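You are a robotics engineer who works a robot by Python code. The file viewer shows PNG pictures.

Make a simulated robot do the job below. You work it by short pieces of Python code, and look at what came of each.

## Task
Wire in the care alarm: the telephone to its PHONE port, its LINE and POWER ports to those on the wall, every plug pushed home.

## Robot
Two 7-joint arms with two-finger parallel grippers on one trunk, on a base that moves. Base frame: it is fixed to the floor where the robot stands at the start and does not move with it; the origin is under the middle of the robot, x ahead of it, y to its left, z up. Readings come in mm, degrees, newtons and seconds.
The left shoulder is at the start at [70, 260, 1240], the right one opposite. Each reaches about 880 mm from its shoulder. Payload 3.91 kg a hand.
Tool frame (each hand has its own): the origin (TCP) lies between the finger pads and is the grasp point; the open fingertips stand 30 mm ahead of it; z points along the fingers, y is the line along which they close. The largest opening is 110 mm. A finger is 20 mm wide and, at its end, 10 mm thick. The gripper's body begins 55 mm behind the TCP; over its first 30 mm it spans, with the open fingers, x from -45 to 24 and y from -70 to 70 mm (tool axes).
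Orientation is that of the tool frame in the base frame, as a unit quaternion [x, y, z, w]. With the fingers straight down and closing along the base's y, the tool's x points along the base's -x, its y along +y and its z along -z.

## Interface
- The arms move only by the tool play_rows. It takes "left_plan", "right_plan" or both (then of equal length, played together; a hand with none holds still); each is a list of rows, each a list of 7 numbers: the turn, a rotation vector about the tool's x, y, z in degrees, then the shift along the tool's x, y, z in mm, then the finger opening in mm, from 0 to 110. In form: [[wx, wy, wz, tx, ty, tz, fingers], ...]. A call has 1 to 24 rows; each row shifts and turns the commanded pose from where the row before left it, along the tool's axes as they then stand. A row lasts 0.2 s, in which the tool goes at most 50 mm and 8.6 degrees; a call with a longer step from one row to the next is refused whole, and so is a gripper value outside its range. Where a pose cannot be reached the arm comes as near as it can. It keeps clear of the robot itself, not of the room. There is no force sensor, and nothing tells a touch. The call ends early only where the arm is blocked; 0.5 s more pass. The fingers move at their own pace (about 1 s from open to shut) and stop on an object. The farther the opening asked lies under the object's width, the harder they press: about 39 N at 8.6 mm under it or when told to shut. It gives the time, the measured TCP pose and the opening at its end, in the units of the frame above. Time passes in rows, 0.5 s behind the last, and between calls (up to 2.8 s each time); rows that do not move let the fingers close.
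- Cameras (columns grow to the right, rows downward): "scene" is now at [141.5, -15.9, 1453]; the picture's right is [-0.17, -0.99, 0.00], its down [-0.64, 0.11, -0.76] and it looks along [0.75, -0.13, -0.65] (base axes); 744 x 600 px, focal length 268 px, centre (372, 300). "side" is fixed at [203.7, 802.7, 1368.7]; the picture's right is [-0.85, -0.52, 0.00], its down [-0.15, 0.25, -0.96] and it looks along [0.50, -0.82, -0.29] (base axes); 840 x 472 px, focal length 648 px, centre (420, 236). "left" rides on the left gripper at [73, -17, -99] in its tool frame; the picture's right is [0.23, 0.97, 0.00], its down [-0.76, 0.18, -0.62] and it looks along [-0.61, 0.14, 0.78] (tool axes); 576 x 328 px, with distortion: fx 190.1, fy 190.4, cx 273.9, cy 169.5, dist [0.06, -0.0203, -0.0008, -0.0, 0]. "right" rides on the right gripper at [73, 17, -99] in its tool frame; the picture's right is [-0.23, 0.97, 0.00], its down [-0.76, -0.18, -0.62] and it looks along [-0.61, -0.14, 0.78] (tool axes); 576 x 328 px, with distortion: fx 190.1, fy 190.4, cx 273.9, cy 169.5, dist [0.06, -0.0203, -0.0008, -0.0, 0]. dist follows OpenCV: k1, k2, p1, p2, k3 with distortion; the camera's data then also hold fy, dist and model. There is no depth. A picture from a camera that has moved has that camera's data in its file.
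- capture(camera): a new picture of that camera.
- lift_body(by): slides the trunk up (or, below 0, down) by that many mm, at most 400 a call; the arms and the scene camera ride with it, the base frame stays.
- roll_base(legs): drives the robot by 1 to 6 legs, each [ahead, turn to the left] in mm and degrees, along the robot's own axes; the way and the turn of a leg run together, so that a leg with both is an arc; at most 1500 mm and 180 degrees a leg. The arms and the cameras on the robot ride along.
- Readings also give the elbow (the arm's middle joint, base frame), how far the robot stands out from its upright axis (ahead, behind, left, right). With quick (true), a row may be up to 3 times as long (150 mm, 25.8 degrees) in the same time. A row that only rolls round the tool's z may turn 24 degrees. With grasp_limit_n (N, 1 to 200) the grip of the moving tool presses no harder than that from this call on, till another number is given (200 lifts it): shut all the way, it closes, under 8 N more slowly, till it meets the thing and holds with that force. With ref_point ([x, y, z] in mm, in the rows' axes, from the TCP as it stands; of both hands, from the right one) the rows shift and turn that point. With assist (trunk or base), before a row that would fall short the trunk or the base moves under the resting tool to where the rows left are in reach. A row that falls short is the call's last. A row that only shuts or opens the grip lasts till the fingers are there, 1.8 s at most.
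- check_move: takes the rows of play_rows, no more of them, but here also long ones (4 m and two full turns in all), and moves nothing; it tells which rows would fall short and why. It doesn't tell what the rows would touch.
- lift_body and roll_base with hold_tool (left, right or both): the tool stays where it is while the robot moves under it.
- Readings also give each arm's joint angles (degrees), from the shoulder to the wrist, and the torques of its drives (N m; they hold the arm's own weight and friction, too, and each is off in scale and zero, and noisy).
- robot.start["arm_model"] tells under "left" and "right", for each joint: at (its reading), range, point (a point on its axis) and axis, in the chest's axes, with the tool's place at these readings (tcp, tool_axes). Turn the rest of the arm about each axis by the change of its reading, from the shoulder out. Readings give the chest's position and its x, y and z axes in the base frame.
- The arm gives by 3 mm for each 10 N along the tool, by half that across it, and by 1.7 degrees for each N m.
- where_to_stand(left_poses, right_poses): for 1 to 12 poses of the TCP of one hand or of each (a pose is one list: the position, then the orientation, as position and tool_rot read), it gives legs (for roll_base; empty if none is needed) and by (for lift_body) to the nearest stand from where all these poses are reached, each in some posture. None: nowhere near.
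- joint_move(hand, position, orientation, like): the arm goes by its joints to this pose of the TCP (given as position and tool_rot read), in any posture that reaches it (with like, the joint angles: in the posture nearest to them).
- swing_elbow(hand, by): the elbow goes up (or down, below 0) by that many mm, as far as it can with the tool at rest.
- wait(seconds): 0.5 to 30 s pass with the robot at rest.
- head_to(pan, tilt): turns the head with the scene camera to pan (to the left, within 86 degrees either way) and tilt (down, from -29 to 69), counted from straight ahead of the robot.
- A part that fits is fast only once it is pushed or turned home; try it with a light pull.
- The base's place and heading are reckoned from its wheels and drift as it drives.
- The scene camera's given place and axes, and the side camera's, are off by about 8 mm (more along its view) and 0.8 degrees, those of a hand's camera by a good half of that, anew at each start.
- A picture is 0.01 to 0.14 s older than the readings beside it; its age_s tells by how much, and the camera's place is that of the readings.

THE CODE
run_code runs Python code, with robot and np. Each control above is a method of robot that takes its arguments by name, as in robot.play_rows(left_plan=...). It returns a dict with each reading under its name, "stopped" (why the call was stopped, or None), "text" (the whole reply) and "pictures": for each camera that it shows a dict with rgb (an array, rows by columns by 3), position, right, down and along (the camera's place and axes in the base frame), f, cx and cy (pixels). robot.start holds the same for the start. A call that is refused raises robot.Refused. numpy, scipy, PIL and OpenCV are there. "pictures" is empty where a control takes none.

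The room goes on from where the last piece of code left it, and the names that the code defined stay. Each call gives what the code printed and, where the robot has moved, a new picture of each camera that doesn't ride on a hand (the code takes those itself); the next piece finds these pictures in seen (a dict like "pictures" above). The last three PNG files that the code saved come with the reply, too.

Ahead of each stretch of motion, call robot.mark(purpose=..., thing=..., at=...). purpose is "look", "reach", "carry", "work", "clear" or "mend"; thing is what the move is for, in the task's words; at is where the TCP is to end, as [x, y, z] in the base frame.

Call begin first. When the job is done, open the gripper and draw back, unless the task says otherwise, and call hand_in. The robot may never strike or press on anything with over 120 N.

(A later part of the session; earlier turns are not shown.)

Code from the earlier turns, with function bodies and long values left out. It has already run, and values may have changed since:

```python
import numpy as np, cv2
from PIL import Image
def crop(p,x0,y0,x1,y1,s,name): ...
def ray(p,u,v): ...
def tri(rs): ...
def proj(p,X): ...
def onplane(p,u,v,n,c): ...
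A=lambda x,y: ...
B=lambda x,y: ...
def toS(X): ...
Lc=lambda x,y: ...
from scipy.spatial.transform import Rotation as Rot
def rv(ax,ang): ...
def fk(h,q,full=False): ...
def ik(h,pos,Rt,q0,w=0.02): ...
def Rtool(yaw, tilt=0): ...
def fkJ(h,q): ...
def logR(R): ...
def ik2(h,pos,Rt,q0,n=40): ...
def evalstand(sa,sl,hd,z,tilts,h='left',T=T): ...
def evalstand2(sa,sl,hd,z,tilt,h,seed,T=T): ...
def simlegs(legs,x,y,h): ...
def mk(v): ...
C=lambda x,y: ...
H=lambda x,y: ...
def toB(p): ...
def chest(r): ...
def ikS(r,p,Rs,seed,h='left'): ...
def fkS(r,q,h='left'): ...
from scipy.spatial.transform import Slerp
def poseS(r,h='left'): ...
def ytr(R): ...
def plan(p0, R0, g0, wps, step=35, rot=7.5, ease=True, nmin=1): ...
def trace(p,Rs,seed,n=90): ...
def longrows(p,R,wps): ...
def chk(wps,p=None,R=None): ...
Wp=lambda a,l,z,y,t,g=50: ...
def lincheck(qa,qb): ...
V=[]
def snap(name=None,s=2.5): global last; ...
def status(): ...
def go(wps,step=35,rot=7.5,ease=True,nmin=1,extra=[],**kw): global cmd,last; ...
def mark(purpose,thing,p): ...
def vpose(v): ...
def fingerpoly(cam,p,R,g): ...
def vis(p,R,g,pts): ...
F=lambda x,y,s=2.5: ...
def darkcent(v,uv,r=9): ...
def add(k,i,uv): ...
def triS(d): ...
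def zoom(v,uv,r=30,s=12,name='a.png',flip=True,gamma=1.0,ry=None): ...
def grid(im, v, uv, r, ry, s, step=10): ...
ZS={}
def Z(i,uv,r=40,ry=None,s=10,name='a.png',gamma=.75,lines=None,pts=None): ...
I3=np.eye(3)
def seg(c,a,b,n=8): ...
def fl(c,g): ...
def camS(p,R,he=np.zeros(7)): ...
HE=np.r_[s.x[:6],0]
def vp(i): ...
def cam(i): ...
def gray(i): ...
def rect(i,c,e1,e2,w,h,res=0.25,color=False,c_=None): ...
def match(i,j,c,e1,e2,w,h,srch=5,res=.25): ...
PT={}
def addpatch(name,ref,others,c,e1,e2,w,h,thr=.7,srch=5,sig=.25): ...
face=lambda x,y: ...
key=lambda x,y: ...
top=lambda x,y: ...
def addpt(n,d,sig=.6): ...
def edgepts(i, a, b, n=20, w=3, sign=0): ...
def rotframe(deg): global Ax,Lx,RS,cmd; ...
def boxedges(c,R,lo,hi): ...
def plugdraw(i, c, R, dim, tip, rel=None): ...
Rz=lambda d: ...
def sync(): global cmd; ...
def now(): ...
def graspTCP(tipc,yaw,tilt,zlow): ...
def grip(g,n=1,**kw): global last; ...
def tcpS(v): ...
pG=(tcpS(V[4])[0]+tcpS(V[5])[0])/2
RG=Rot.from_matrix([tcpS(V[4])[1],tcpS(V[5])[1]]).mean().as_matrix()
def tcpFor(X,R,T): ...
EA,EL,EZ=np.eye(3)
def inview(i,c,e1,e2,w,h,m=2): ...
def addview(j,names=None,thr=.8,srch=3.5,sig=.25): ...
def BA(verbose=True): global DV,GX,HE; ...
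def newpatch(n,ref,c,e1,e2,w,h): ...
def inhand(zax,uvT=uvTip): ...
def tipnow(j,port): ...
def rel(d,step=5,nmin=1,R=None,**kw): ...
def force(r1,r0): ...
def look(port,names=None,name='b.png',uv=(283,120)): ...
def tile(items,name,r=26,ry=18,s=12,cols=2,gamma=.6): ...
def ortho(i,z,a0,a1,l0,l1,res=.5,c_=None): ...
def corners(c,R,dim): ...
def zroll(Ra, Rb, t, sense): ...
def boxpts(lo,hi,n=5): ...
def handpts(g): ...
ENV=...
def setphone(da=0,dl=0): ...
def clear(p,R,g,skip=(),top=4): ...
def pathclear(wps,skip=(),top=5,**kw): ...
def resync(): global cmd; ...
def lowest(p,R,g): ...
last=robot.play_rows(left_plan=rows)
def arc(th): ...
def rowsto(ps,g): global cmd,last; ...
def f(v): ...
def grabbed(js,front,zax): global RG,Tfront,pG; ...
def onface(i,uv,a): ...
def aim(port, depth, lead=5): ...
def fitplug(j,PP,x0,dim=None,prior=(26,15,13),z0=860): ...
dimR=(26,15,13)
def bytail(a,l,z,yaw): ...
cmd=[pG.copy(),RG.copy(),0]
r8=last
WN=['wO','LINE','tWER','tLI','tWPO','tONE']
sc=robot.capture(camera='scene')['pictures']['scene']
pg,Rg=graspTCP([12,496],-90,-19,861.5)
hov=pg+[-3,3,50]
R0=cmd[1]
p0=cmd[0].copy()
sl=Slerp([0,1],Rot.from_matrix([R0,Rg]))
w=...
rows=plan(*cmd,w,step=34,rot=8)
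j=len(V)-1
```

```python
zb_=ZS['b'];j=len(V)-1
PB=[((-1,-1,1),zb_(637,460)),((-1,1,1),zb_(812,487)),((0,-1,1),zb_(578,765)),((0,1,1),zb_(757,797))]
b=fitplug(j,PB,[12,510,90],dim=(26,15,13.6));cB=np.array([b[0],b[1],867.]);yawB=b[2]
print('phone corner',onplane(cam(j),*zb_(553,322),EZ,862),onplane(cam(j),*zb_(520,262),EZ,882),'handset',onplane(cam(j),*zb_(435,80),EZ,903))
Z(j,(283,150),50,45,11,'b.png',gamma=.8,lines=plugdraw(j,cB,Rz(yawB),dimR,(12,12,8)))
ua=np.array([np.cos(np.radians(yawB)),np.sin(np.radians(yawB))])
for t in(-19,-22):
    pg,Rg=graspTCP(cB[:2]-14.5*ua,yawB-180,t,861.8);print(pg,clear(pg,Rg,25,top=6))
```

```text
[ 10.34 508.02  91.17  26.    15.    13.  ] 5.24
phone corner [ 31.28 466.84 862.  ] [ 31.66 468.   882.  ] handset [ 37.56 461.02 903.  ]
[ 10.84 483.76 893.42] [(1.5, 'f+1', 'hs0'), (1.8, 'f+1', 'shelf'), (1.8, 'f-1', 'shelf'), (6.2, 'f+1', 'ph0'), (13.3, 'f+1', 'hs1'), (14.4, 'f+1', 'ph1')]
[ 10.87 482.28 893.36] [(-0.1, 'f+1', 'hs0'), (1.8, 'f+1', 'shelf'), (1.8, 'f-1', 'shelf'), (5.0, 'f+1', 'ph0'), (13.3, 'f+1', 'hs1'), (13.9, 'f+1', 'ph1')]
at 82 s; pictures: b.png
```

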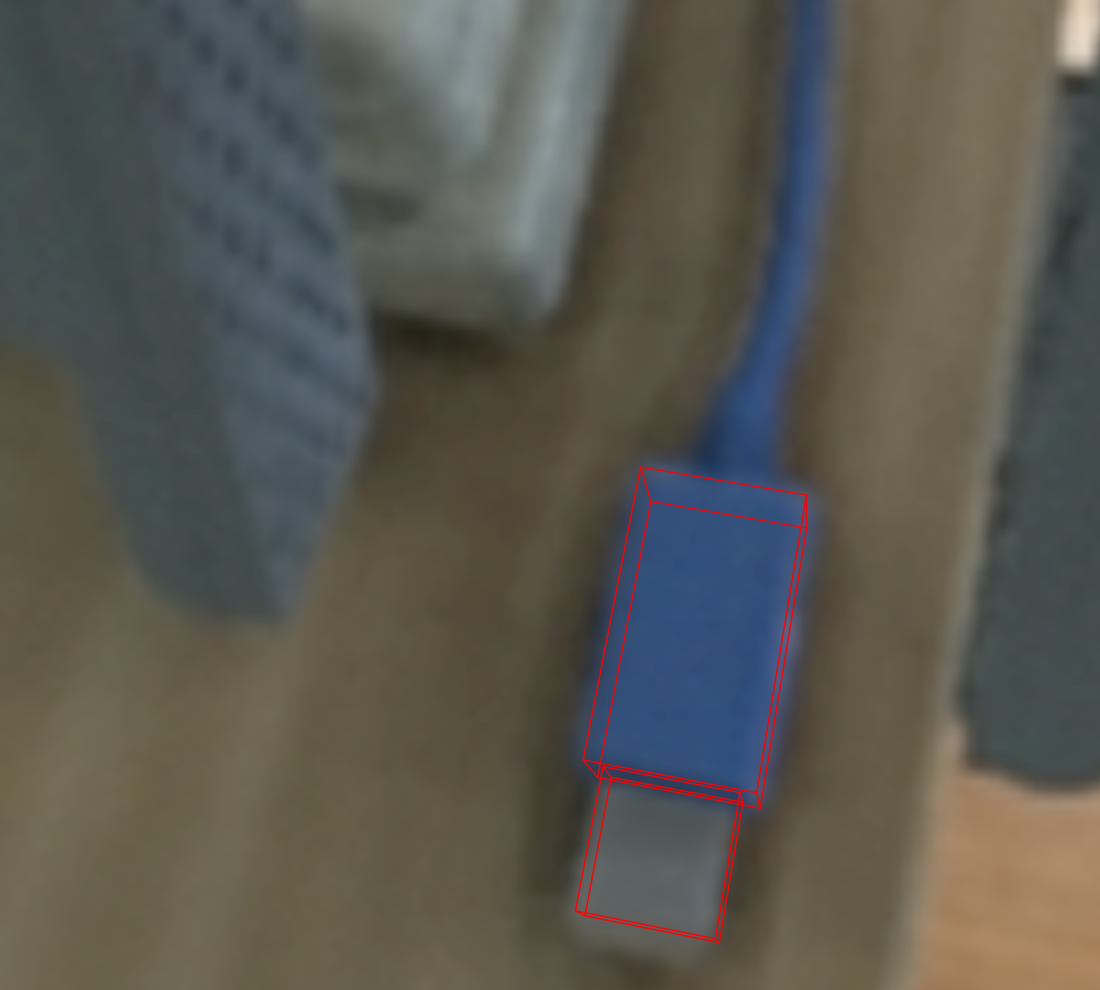

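```python
resync()
pg,Rg=graspTCP(cB[:2]-13.8*ua+[-1,0],yawB-180,-17,861.8);print(pg,clear(pg,Rg,24,top=6))
w=[(pg+[0,4,22],Rg,25),(pg,Rg,24)];print(pathclear(w))
go(w,step=12)
snap();now();j=len(V)-1
print(vp(j)[0]-pg)
Z(j,(283,140),50,45,11,'b.png',gamma=.7,lines=plugdraw(j,cB,Rz(yawB),dimR,(13,12,8)))
```

```text
[  9.8  485.45 893.41] [(1.8, 'f+1', 'shelf'), (1.8, 'f-1', 'shelf'), (3.6, 'f+1', 'hs0'), (7.7, 'f+1', 'ph0'), (15.1, 'f+1', 'hs1'), (16.4, 'f+1', 'ph1')]
[(1.8, ('f+1', 'shelf')), (1.8, ('f-1', 'shelf')), (3.6, ('f+1', 'hs0')), (7.7, ('f+1', 'ph0')), (15.1, ('f+1', 'hs1'))]
6 rows
meas [9.71, 483.85, 892.7] [-88.94, -17.44, 0.03] cmd [9.8, 485.45, 893.41] [-88.83, -17.0, 0.0] grip 23.8 stopped None 
 q [65.9, 69.1, -118.8, 102.6, -55.1, -29.3, 53.3] tau [9.6, 9.3, 3.24, 2.93, -0.28, -0.08, 0.05] chest z 1402.4 t 83.2
view 37 pose [  9.39 483.49 892.94] [-88.93 -17.45   0.04] grip 23.8
[-0.41 -1.97 -0.47]
at 83 s; pictures: scene, side, b.png
```

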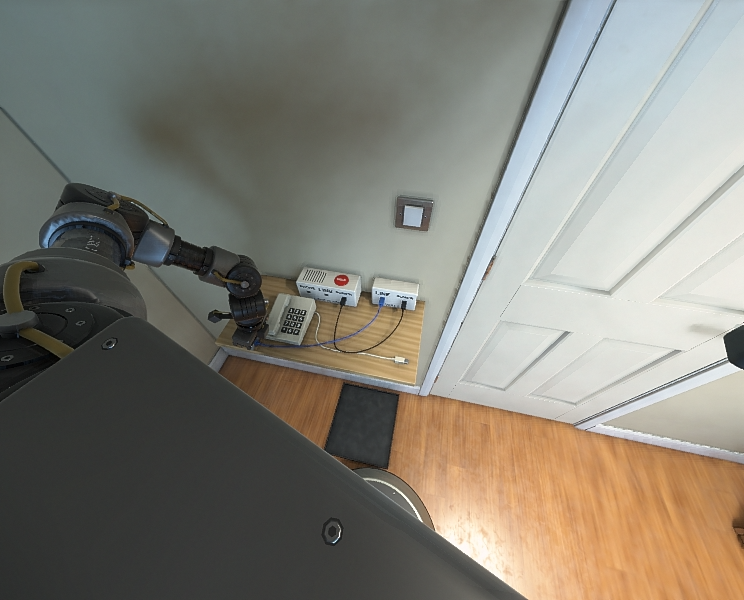

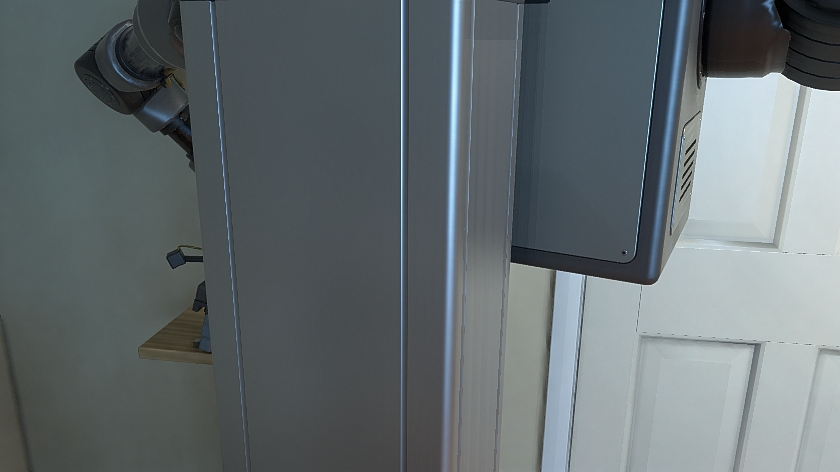

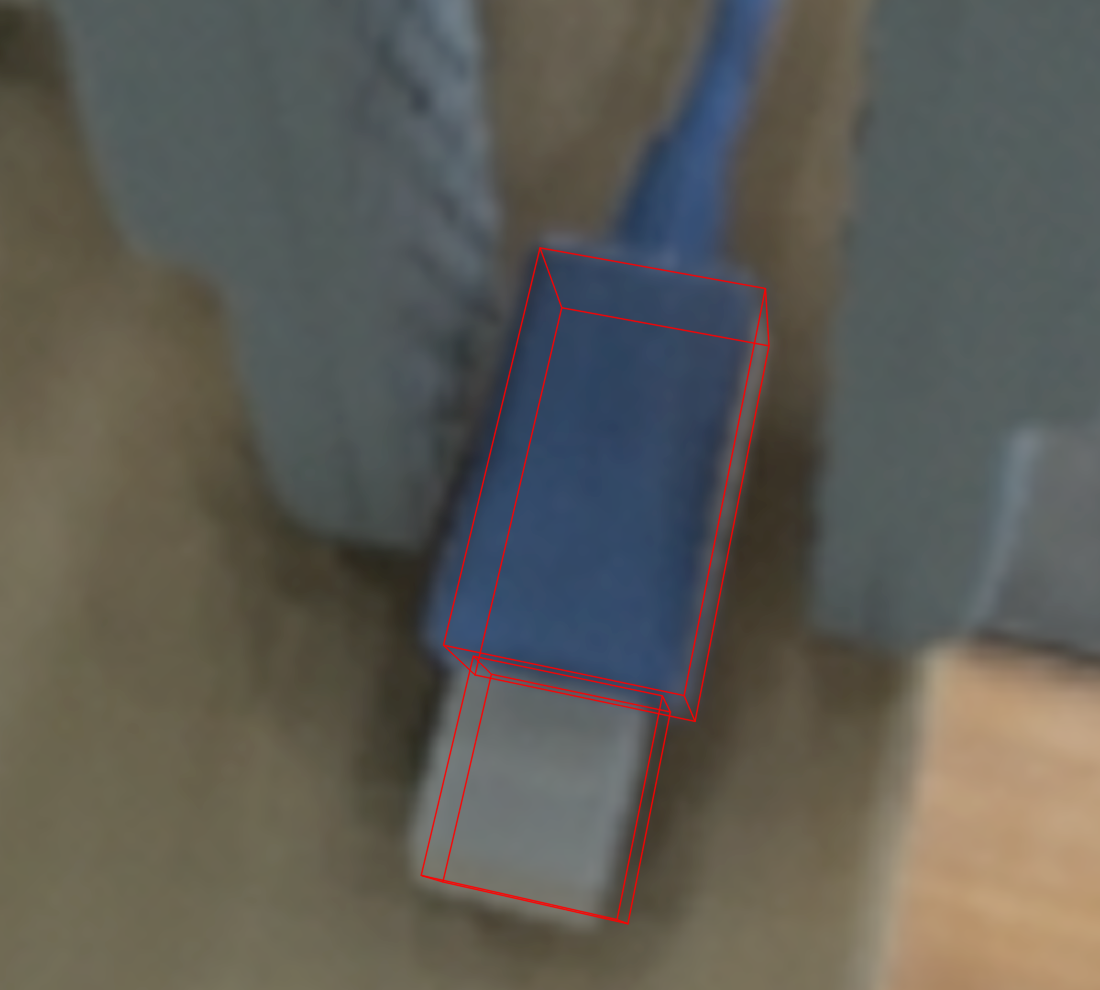

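```python
grip(0)
snap();now();j=len(V)-1
TF,RP=grabbed([j-1,j],cB+[0,-.3,0],866.8)
tipL=14;Ttip=TF+RP[:,0]*tipL;Ttail=TF-RP[:,0]*37;print(pG,ytr(RG),TF,Ttip)
Z(j,(283,140),50,45,11,'b.png',gamma=.8,lines=plugdraw(camS(np.zeros(3),I3,HE),TF,RP,dimR,(tipL,12,8)))
Ri=RP.T;print(ytr(Ri))
pre=tcpFor(PT['LINE']+[-14,0,0],Ri,Ttip);fin=tcpFor(PT['LINE']+[tipL,0,0],Ri,Ttip);print(pre,clear(fin,Ri,26,top=8))
cmd=[pG.copy(),RG.copy(),0]
w=[bytail(5,472,893,90),bytail(-5,440,922,76),bytail(5,375,926,42),bytail(55,325,922,12),bytail(115,318,910,2),(pre,Ri,0)]
print(pathclear(w,gmin=15,top=8));rows=plan(*cmd,w,step=22,rot=7);print(len(rows),robot.check_move(left_plan=rows)['text'])
```

```text
meas [9.75, 483.95, 892.7] [-88.94, -17.44, 0.03] cmd [9.8, 485.45, 893.41] [-88.83, -17.0, 0.0] grip 14.9 stopped None 
 q [65.9, 69.1, -118.8, 102.6, -55.0, -29.3, 53.3] tau [9.44, 8.83, 3.17, 2.81, -0.28, -0.1, 0.14] chest z 1402.4 t 84.0
view 38 pose [  9.45 483.61 892.95] [-88.93 -17.44   0.05] grip 14.9
lateral before centring 1.347366141841217
[  9.42 483.55 892.95] [-88.93 -17.44   0.04] [15.2   0.   32.18] [28.56 -0.   36.38]
[180.   -17.44   0.04]
[156.96 318.94 927.96] [(5.5, 'f+1', 'alarm'), (5.5, 'f-1', 'alarm'), (7.1, 'f-1', 'ph6'), (22.3, 'f-1', 'ph5'), (25.0, 'f+1', 'plugP'), (26.0, 'cam', 'wall'), (30.5, 'f+1', 'help'), (36.3, 'f-1', 'shelf')]
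[(5.5, ('f+1', 'hs0')), (10.6, ('f+1', 'ph0')), (11.2, ('f-1', 'ph6')), (11.9, ('f+1', 'shelf')), (11.9, ('f-1', 'shelf')), (12.6, ('f-1', 'ph5')), (13.1, ('f-1', 'ph4')), (16.1, ('f-1', 'ph3'))]
18 every row is in reach
at 84 s; pictures: scene, side, b.png
```

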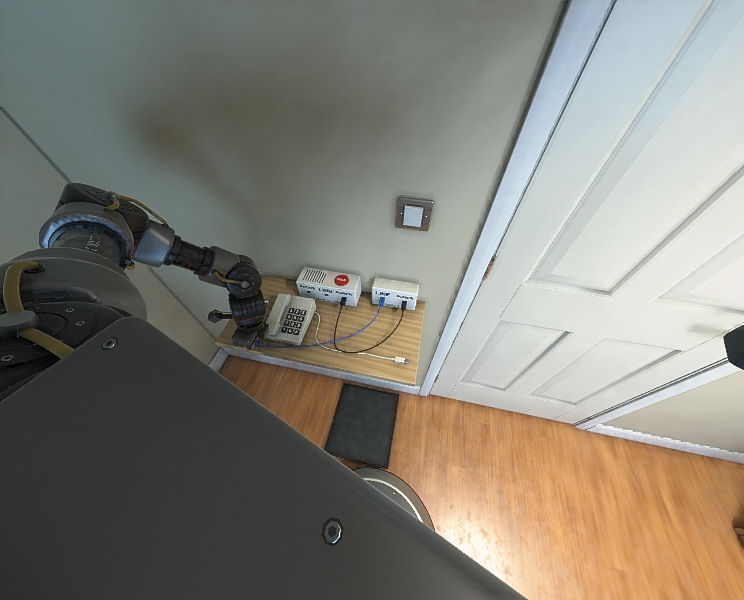

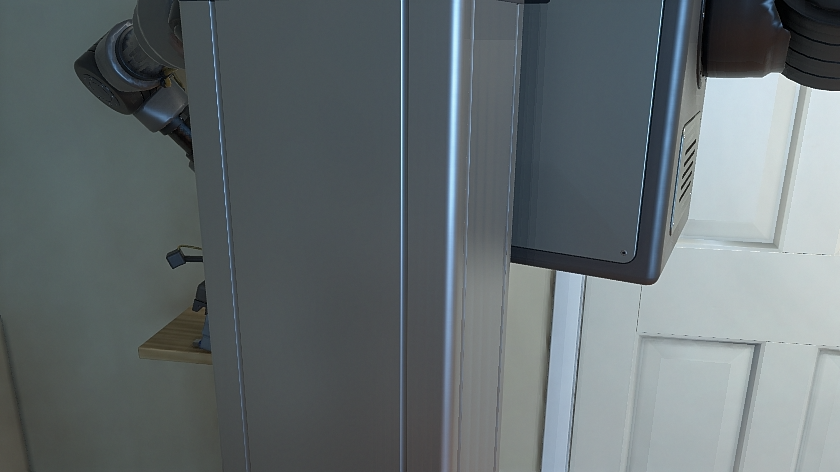

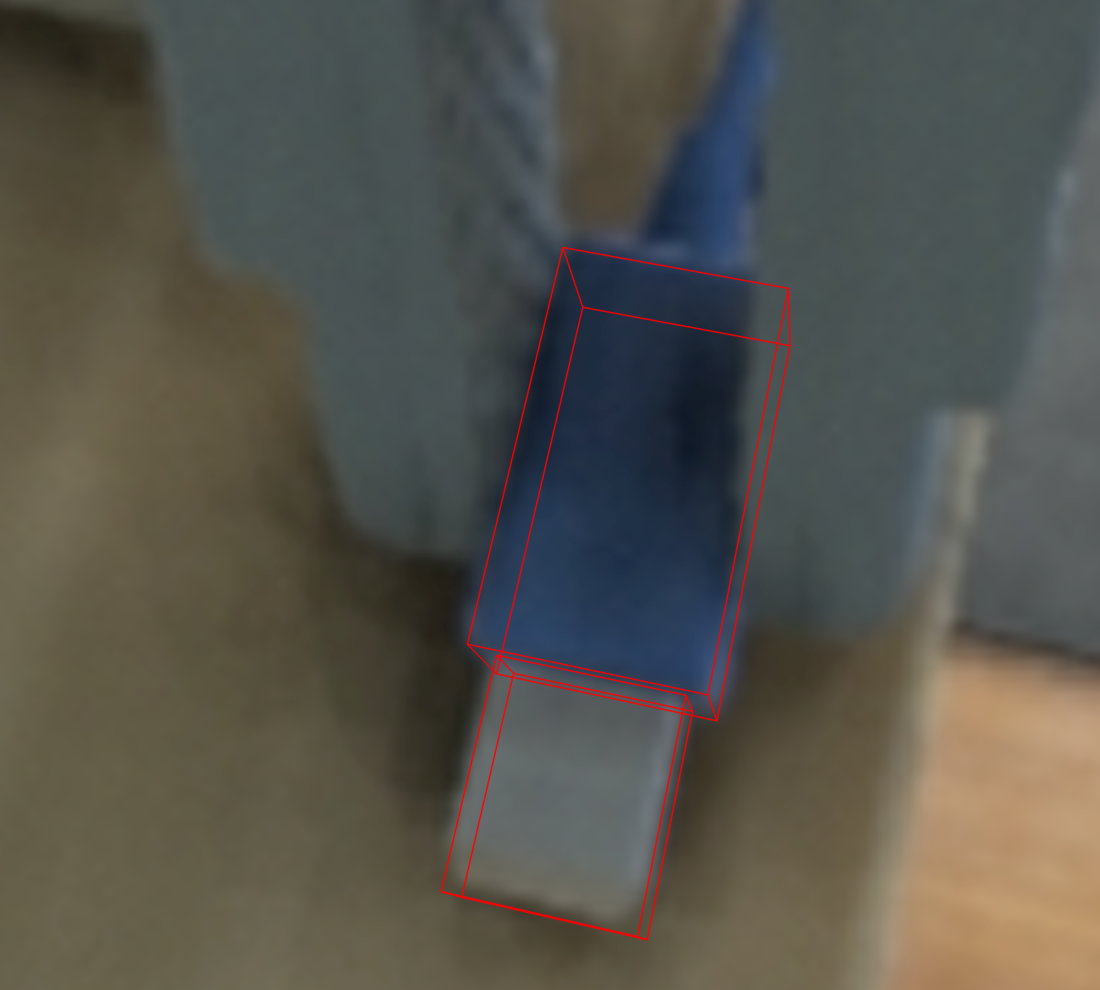

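```python
tipL=13.3;Ttip=TF+RP[:,0]*tipL
mark('carry',"line cord's plug to the care alarm's LINE port",fin)
go(w,step=22,rot=7)
r8=last
AN=['LINE','PHONE','tLI','tWER','tONE','k1','k2','k3','k4','k5','k6','grF','grFR','grFL','grE','btnF','help','tWLINE','wLI']
X=look('LINE',AN,name='c.png',uv=(283,115))
sc=robot.capture(camera='scene')['pictures']['scene'];crop(sc,205,255,435,395,6,'a.png')
Image.fromarray(V[-1]['rgb'][::-1,::-1]).resize((1440,820),Image.BICUBIC).save('b.png')
```

```text
18 rows
meas [158.28, 319.03, 929.7] [-180.0, -17.24, 0.21] cmd [156.96, 318.94, 927.96] [180.0, -17.44, 0.04] grip 14.9 stopped None 
 q [73.6, 58.1, -115.0, 98.3, -41.2, -27.7, -37.8] tau [13.84, 5.88, 5.32, 2.36, 0.79, -0.3, 0.14] chest z 1405.1 t 88.2
39 k1:0.98[-0.9, 0.5] k2:0.98[-0.7, 0.4] k3:0.98[-0.4, 0.2] grE:0.97[-0.1, -0.9] btnF:0.96[-0.0, -0.7]
39 k1:0.98[-0.0, 0.1] k2:0.99[0.0, 0.1] k3:0.98[0.0, 0.0] grE:0.97[0.1, -0.1] btnF:0.96[0.1, 0.2]
tip [195.34 319.25 902.41] tip-port [-13.8    0.32   0.63] ytr [179.92 -17.28   0.31]
at 88 s; pictures: scene, side, c.png, a.png, b.png
```

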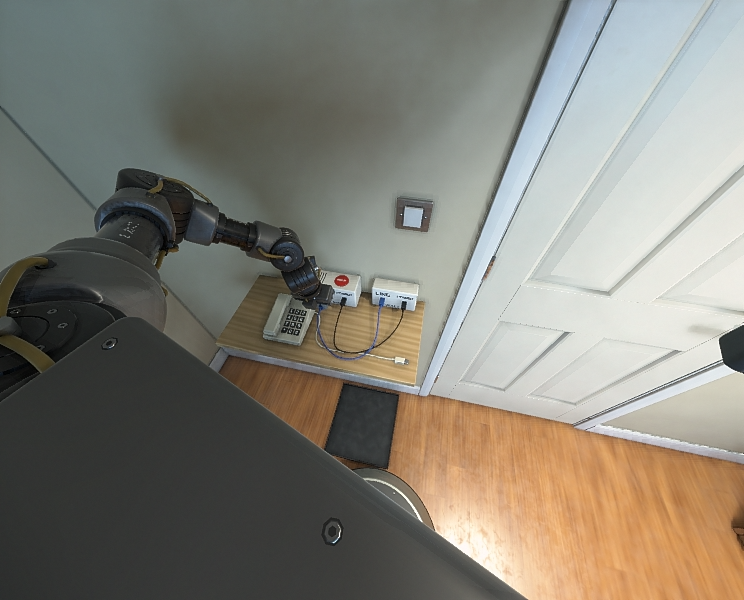

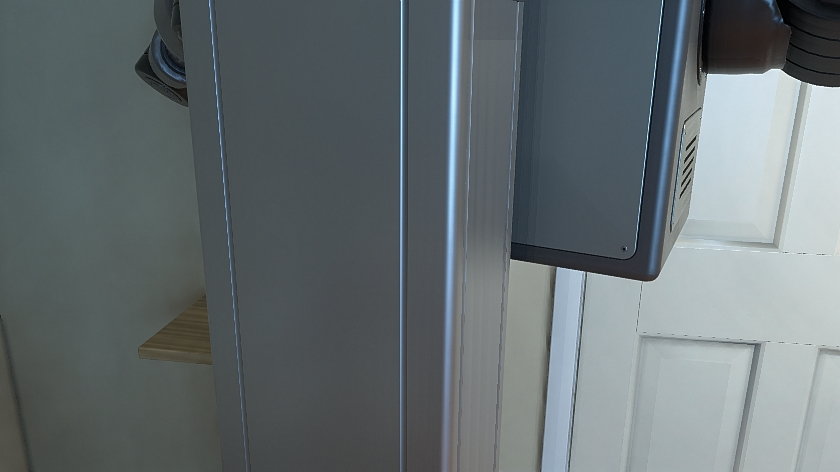

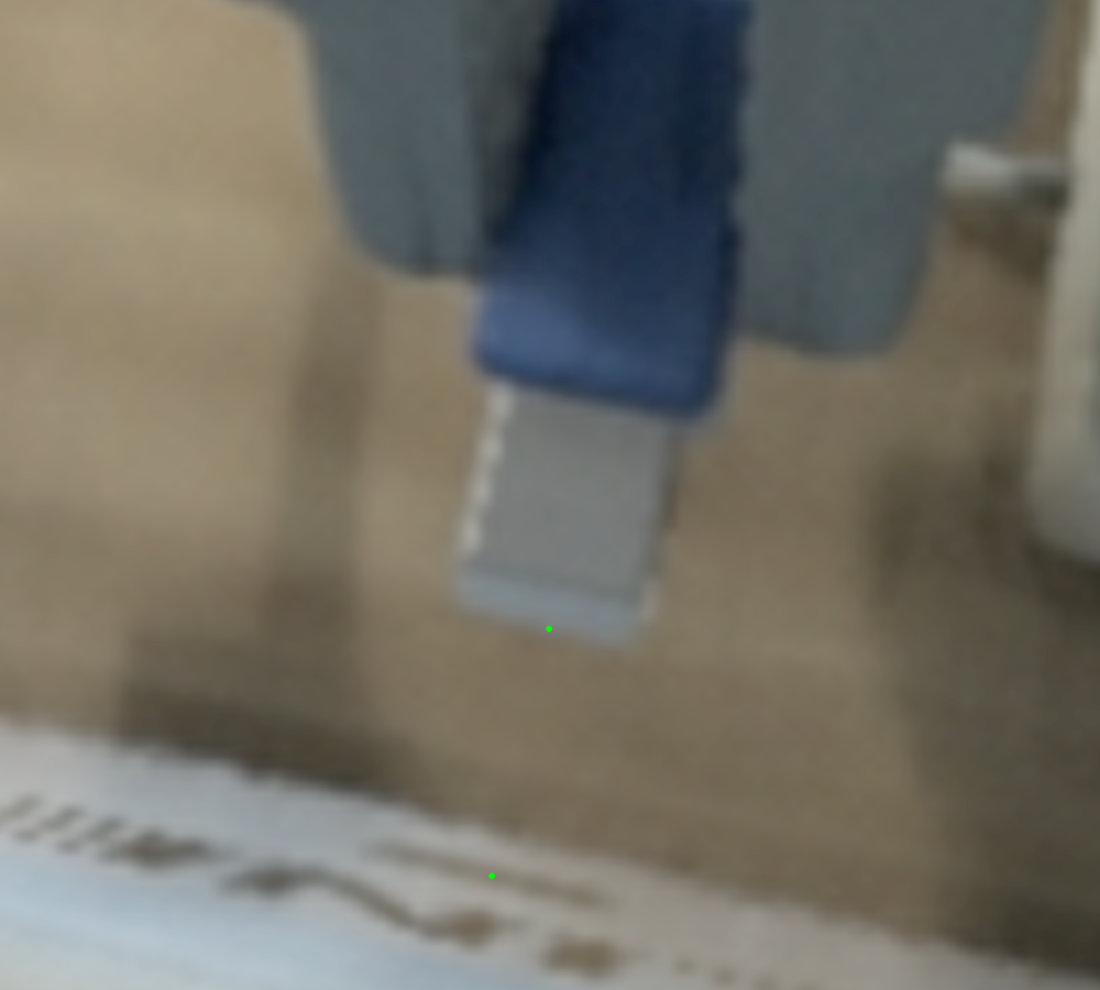

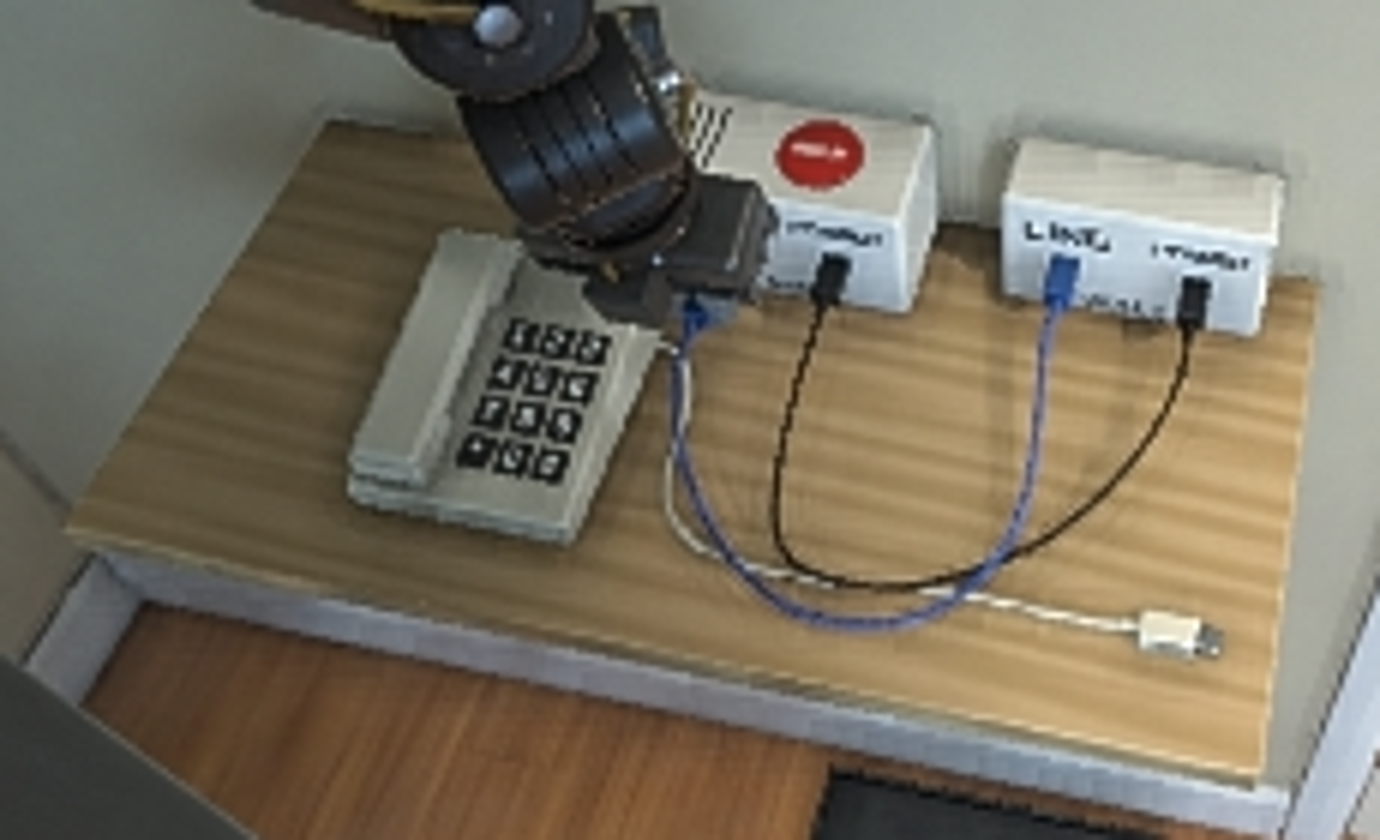

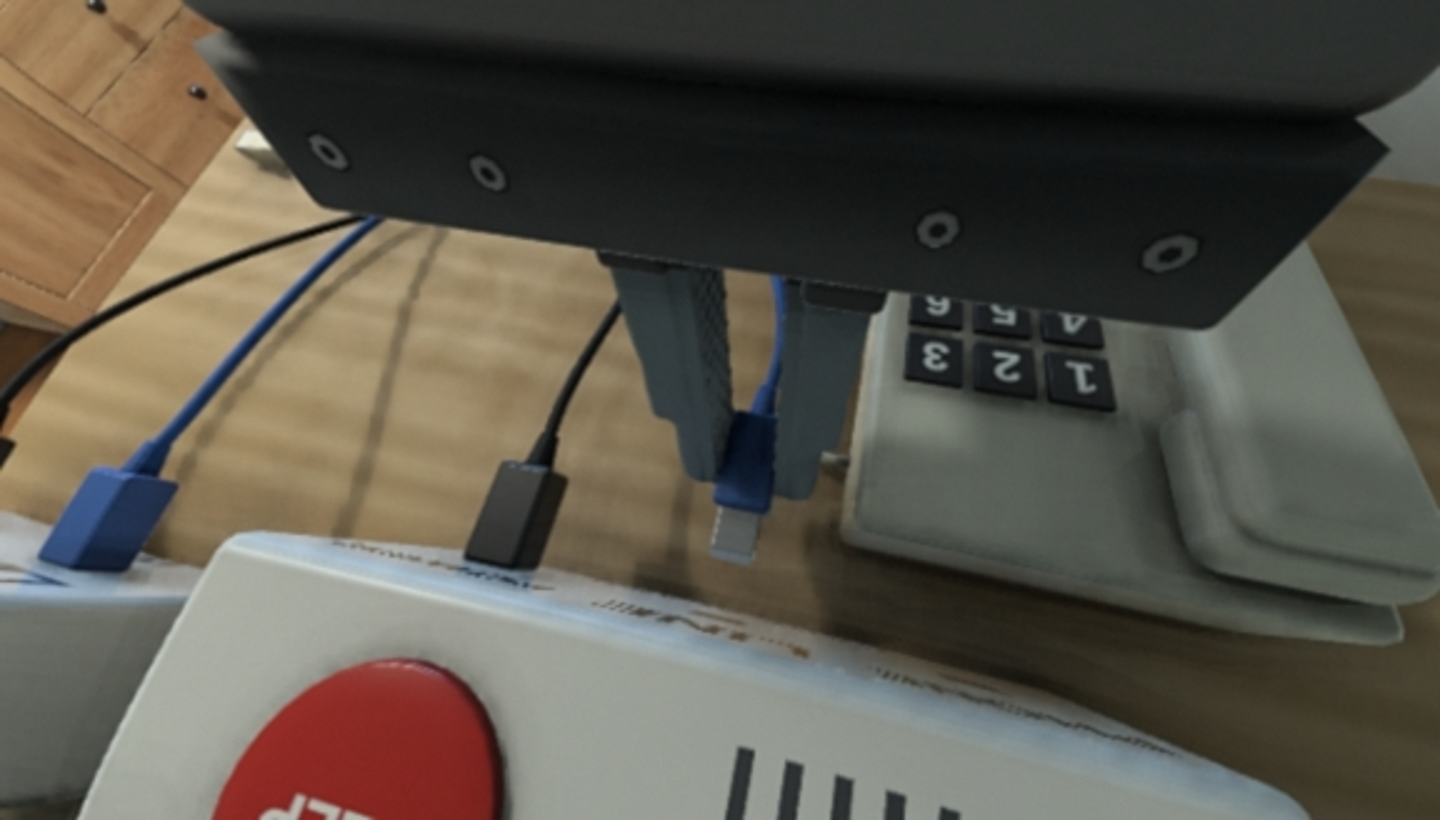

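```python
pn,Rn=aim('LINE',5)
mark('work',"line cord's plug into the care alarm's LINE port",pn+[8,0,0])
go([(pn+[-10,0,0],Rn,0),(pn,Rn,0)],step=4,ease=False)
print('F',force(last,r8))
X=look('LINE',AN,name='c.png',uv=(283,115))
```

```text
5 rows
meas [174.93, 318.49, 927.3] [179.74, -17.3, 0.27] cmd [175.69, 318.45, 927.23] [-179.92, -17.6, -0.22] grip 14.9 stopped None 
 q [73.8, 56.9, -114.4, 94.7, -41.4, -25.4, -39.1] tau [17.02, 7.39, 6.6, 1.99, 1.21, -0.69, -0.02] chest z 1405.1 t 89.8
F [0.15 0.21 5.82]
40 grF:0.92[0.7, -0.1] grFR:0.98[0.3, 0.2] grE:0.98[0.2, 0.1] btnF:0.92[-0.6, 0.4] help:0.92[-0.1, 0.4]
40 grF:0.93[0.0, 0.0] grFR:0.98[-0.0, 0.0] grE:0.98[-0.0, -0.0] btnF:0.92[-0.6, 0.3] help:0.93[0.1, 0.0]
tip [212.61 318.96 902.23] tip-port [3.5  0.08 0.45] ytr [179.82 -17.32   0.29]
at 90 s; pictures: scene, side, c.png
```

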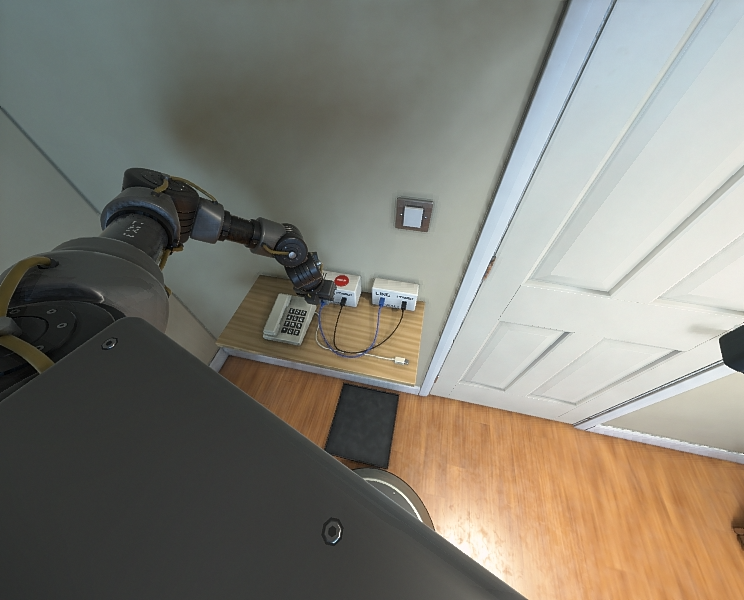

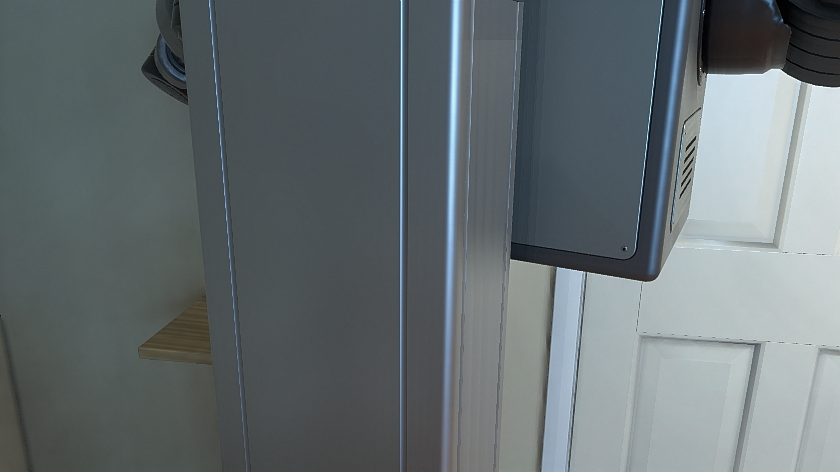

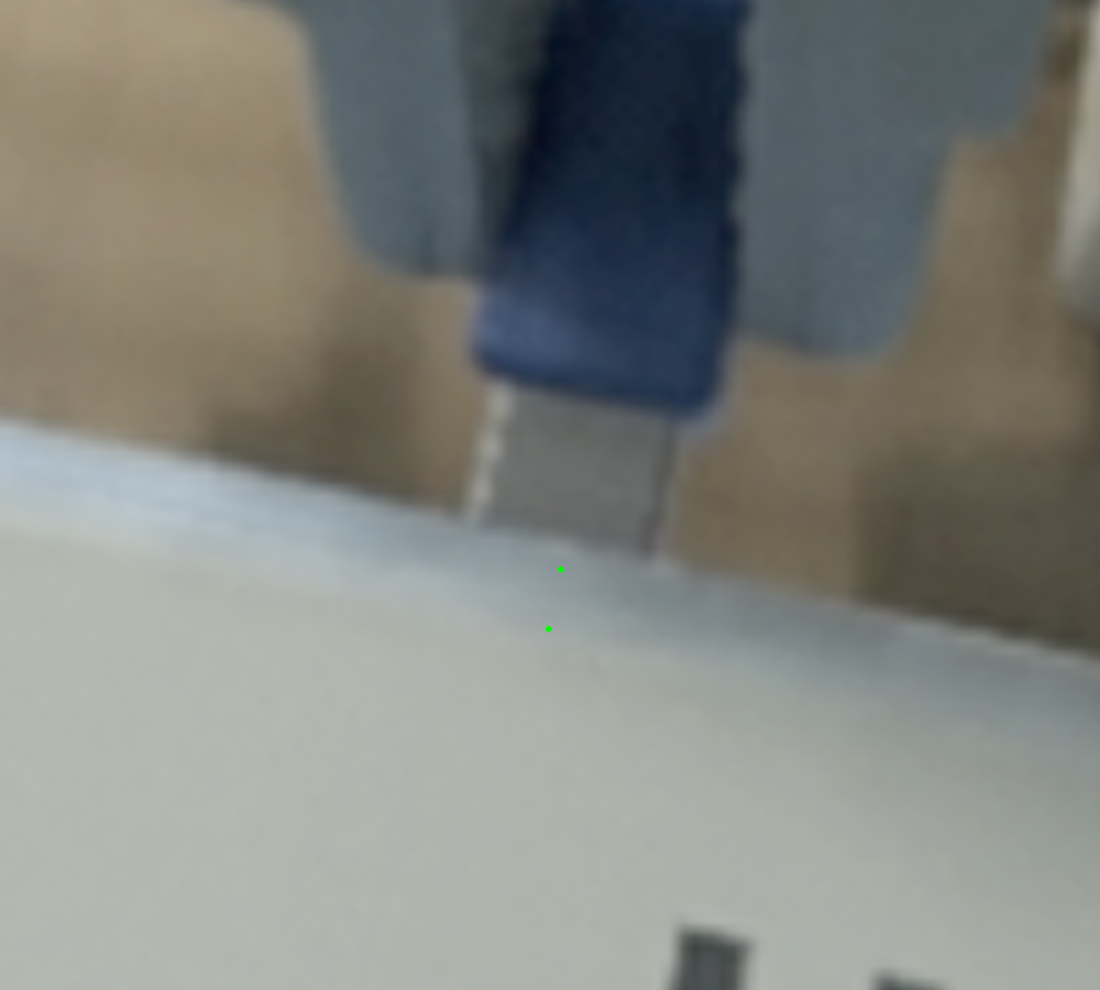

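```python
print(cmd[0], ytr(cmd[1]), cmd[2])
mark('work','blue lead plug in the alarm LINE port',cmd[0]+[17.5,0,0])
rel([17.5,0,0],step=3)
X=look('LINE',AN,name='c.png',uv=(283,115))
print(force(last,r8))
```

```text
[175.69 318.45 927.23] [-179.92  -17.6    -0.22] 0.0
6 rows
meas [185.57, 320.41, 928.9] [179.8, -16.46, 0.29] cmd [193.19, 318.45, 927.23] [-179.92, -17.6, -0.22] grip 14.9 stopped None 
 q [74.0, 55.7, -113.9, 91.2, -42.1, -22.4, -40.1] tau [22.74, 7.12, 9.51, -2.6, 2.93, -2.69, 0.11] chest z 1404.0 t 91.3
41 LINE:0.00 X PHONE:0.00 X tWER:0.00 X tONE:-0.13[-0.4, 3.9] X grF:0.88[-0.9, 0.1] grFR:0.77[-1.1, -1.4] X grFL:0.95[-1.0, -0.5] grE:0.90[-1.0, -0.9] btnF:0.00 X help:0.93[-1.0, -0.8]
41 LINE:0.00 X PHONE:0.00 X tONE:-0.13[1.2, 1.3] X grF:0.88[0.2, 0.1] grFR:0.77[-0.2, -0.8] X grFL:0.95[-0.2, -0.0] grE:0.90[-0.1, -0.3] btnF:0.88[-3.4, -1.5] help:0.93[0.0, -0.1]
tip [222.51 319.24 902.23] tip-port [13.35  0.28  0.53] ytr [179.64 -16.44   0.3 ]
[12.5   1.45  4.58]
at 91 s; pictures: scene, side, c.png
```

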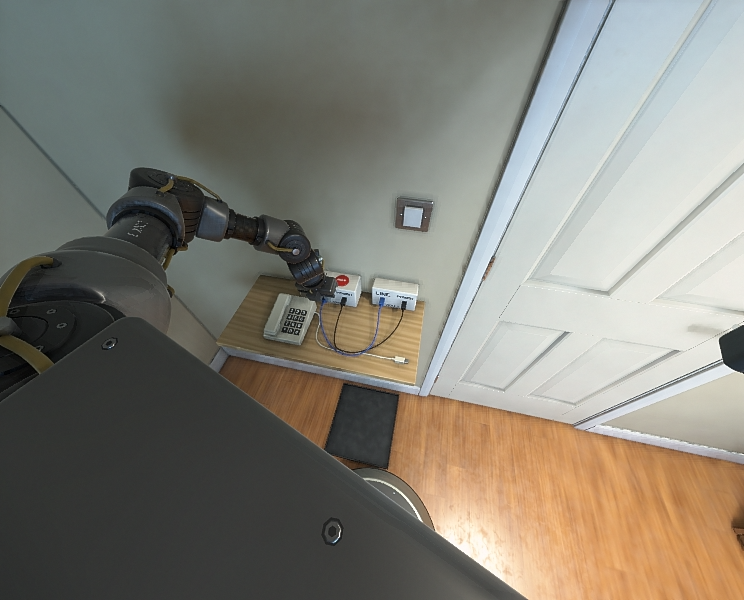

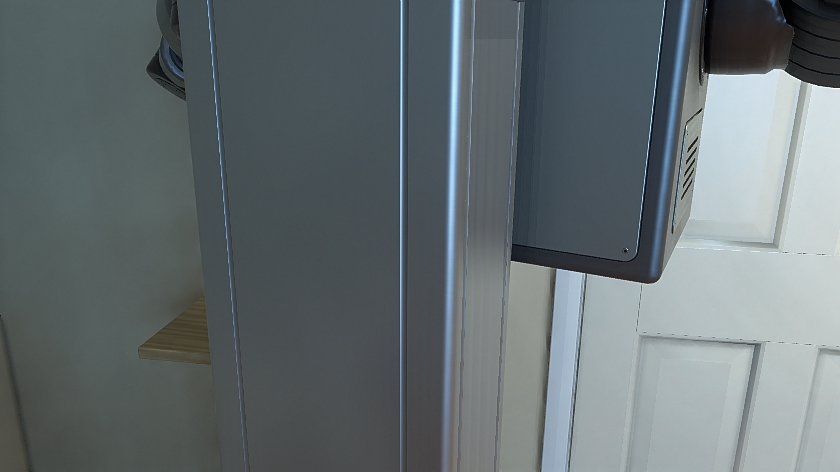

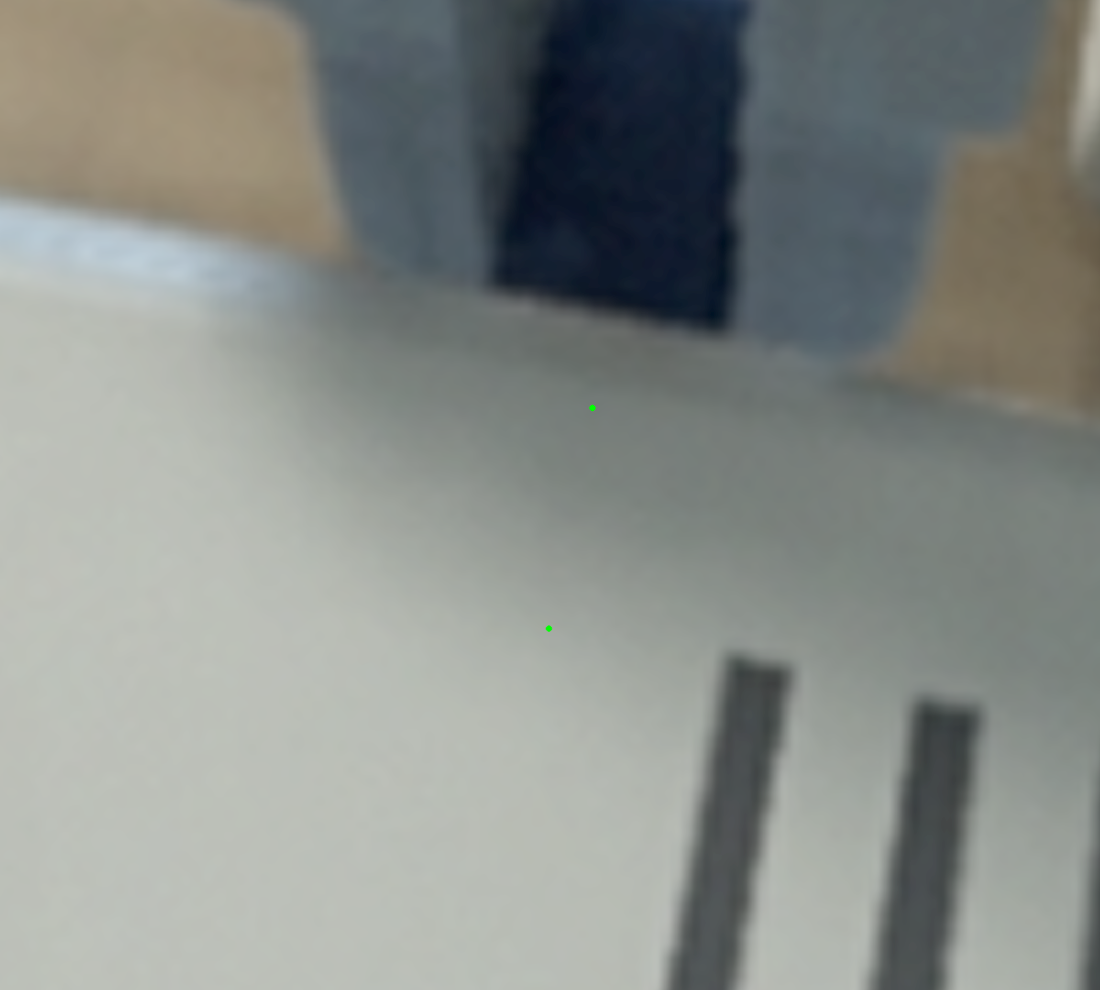

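```python
mark('work','blue lead plug in the alarm LINE port: light pull',cmd[0]+[-13.3,0,0])
rel([-13.3,0,0],step=4)
X=look('LINE',AN,name='c.png',uv=(283,115))
print(force(last,r8))
```

```text
4 rows
meas [185.01, 318.91, 927.1] [-179.82, -17.98, 0.29] cmd [179.89, 318.45, 927.23] [-179.92, -17.6, -0.22] grip 14.9 stopped None 
 q [73.6, 56.5, -113.8, 93.3, -41.3, -25.1, -39.5] tau [12.67, 6.2, 4.24, 3.58, -0.09, 0.54, 0.11] chest z 1405.2 t 92.3
42 grF:0.84[0.7, -0.3] grFR:0.84[0.2, -0.8] grFL:0.92[0.5, 0.0] grE:0.94[0.3, -0.3] btnF:0.89[-2.5, -1.3] help:0.93[-0.0, -0.2]
42 grF:0.85[0.2, -0.1] grFR:0.84[-0.0, -0.4] grFL:0.92[-0.2, 0.2] grE:0.94[0.0, 0.0] btnF:0.89[-1.8, -0.5] help:0.93[0.3, -0.0]
tip [222.4  319.2  902.34] tip-port [13.24  0.27  0.67] ytr [-179.88  -17.9     0.27]
[-5.96  0.17  2.6 ]
at 92 s; pictures: scene, side, c.png
```

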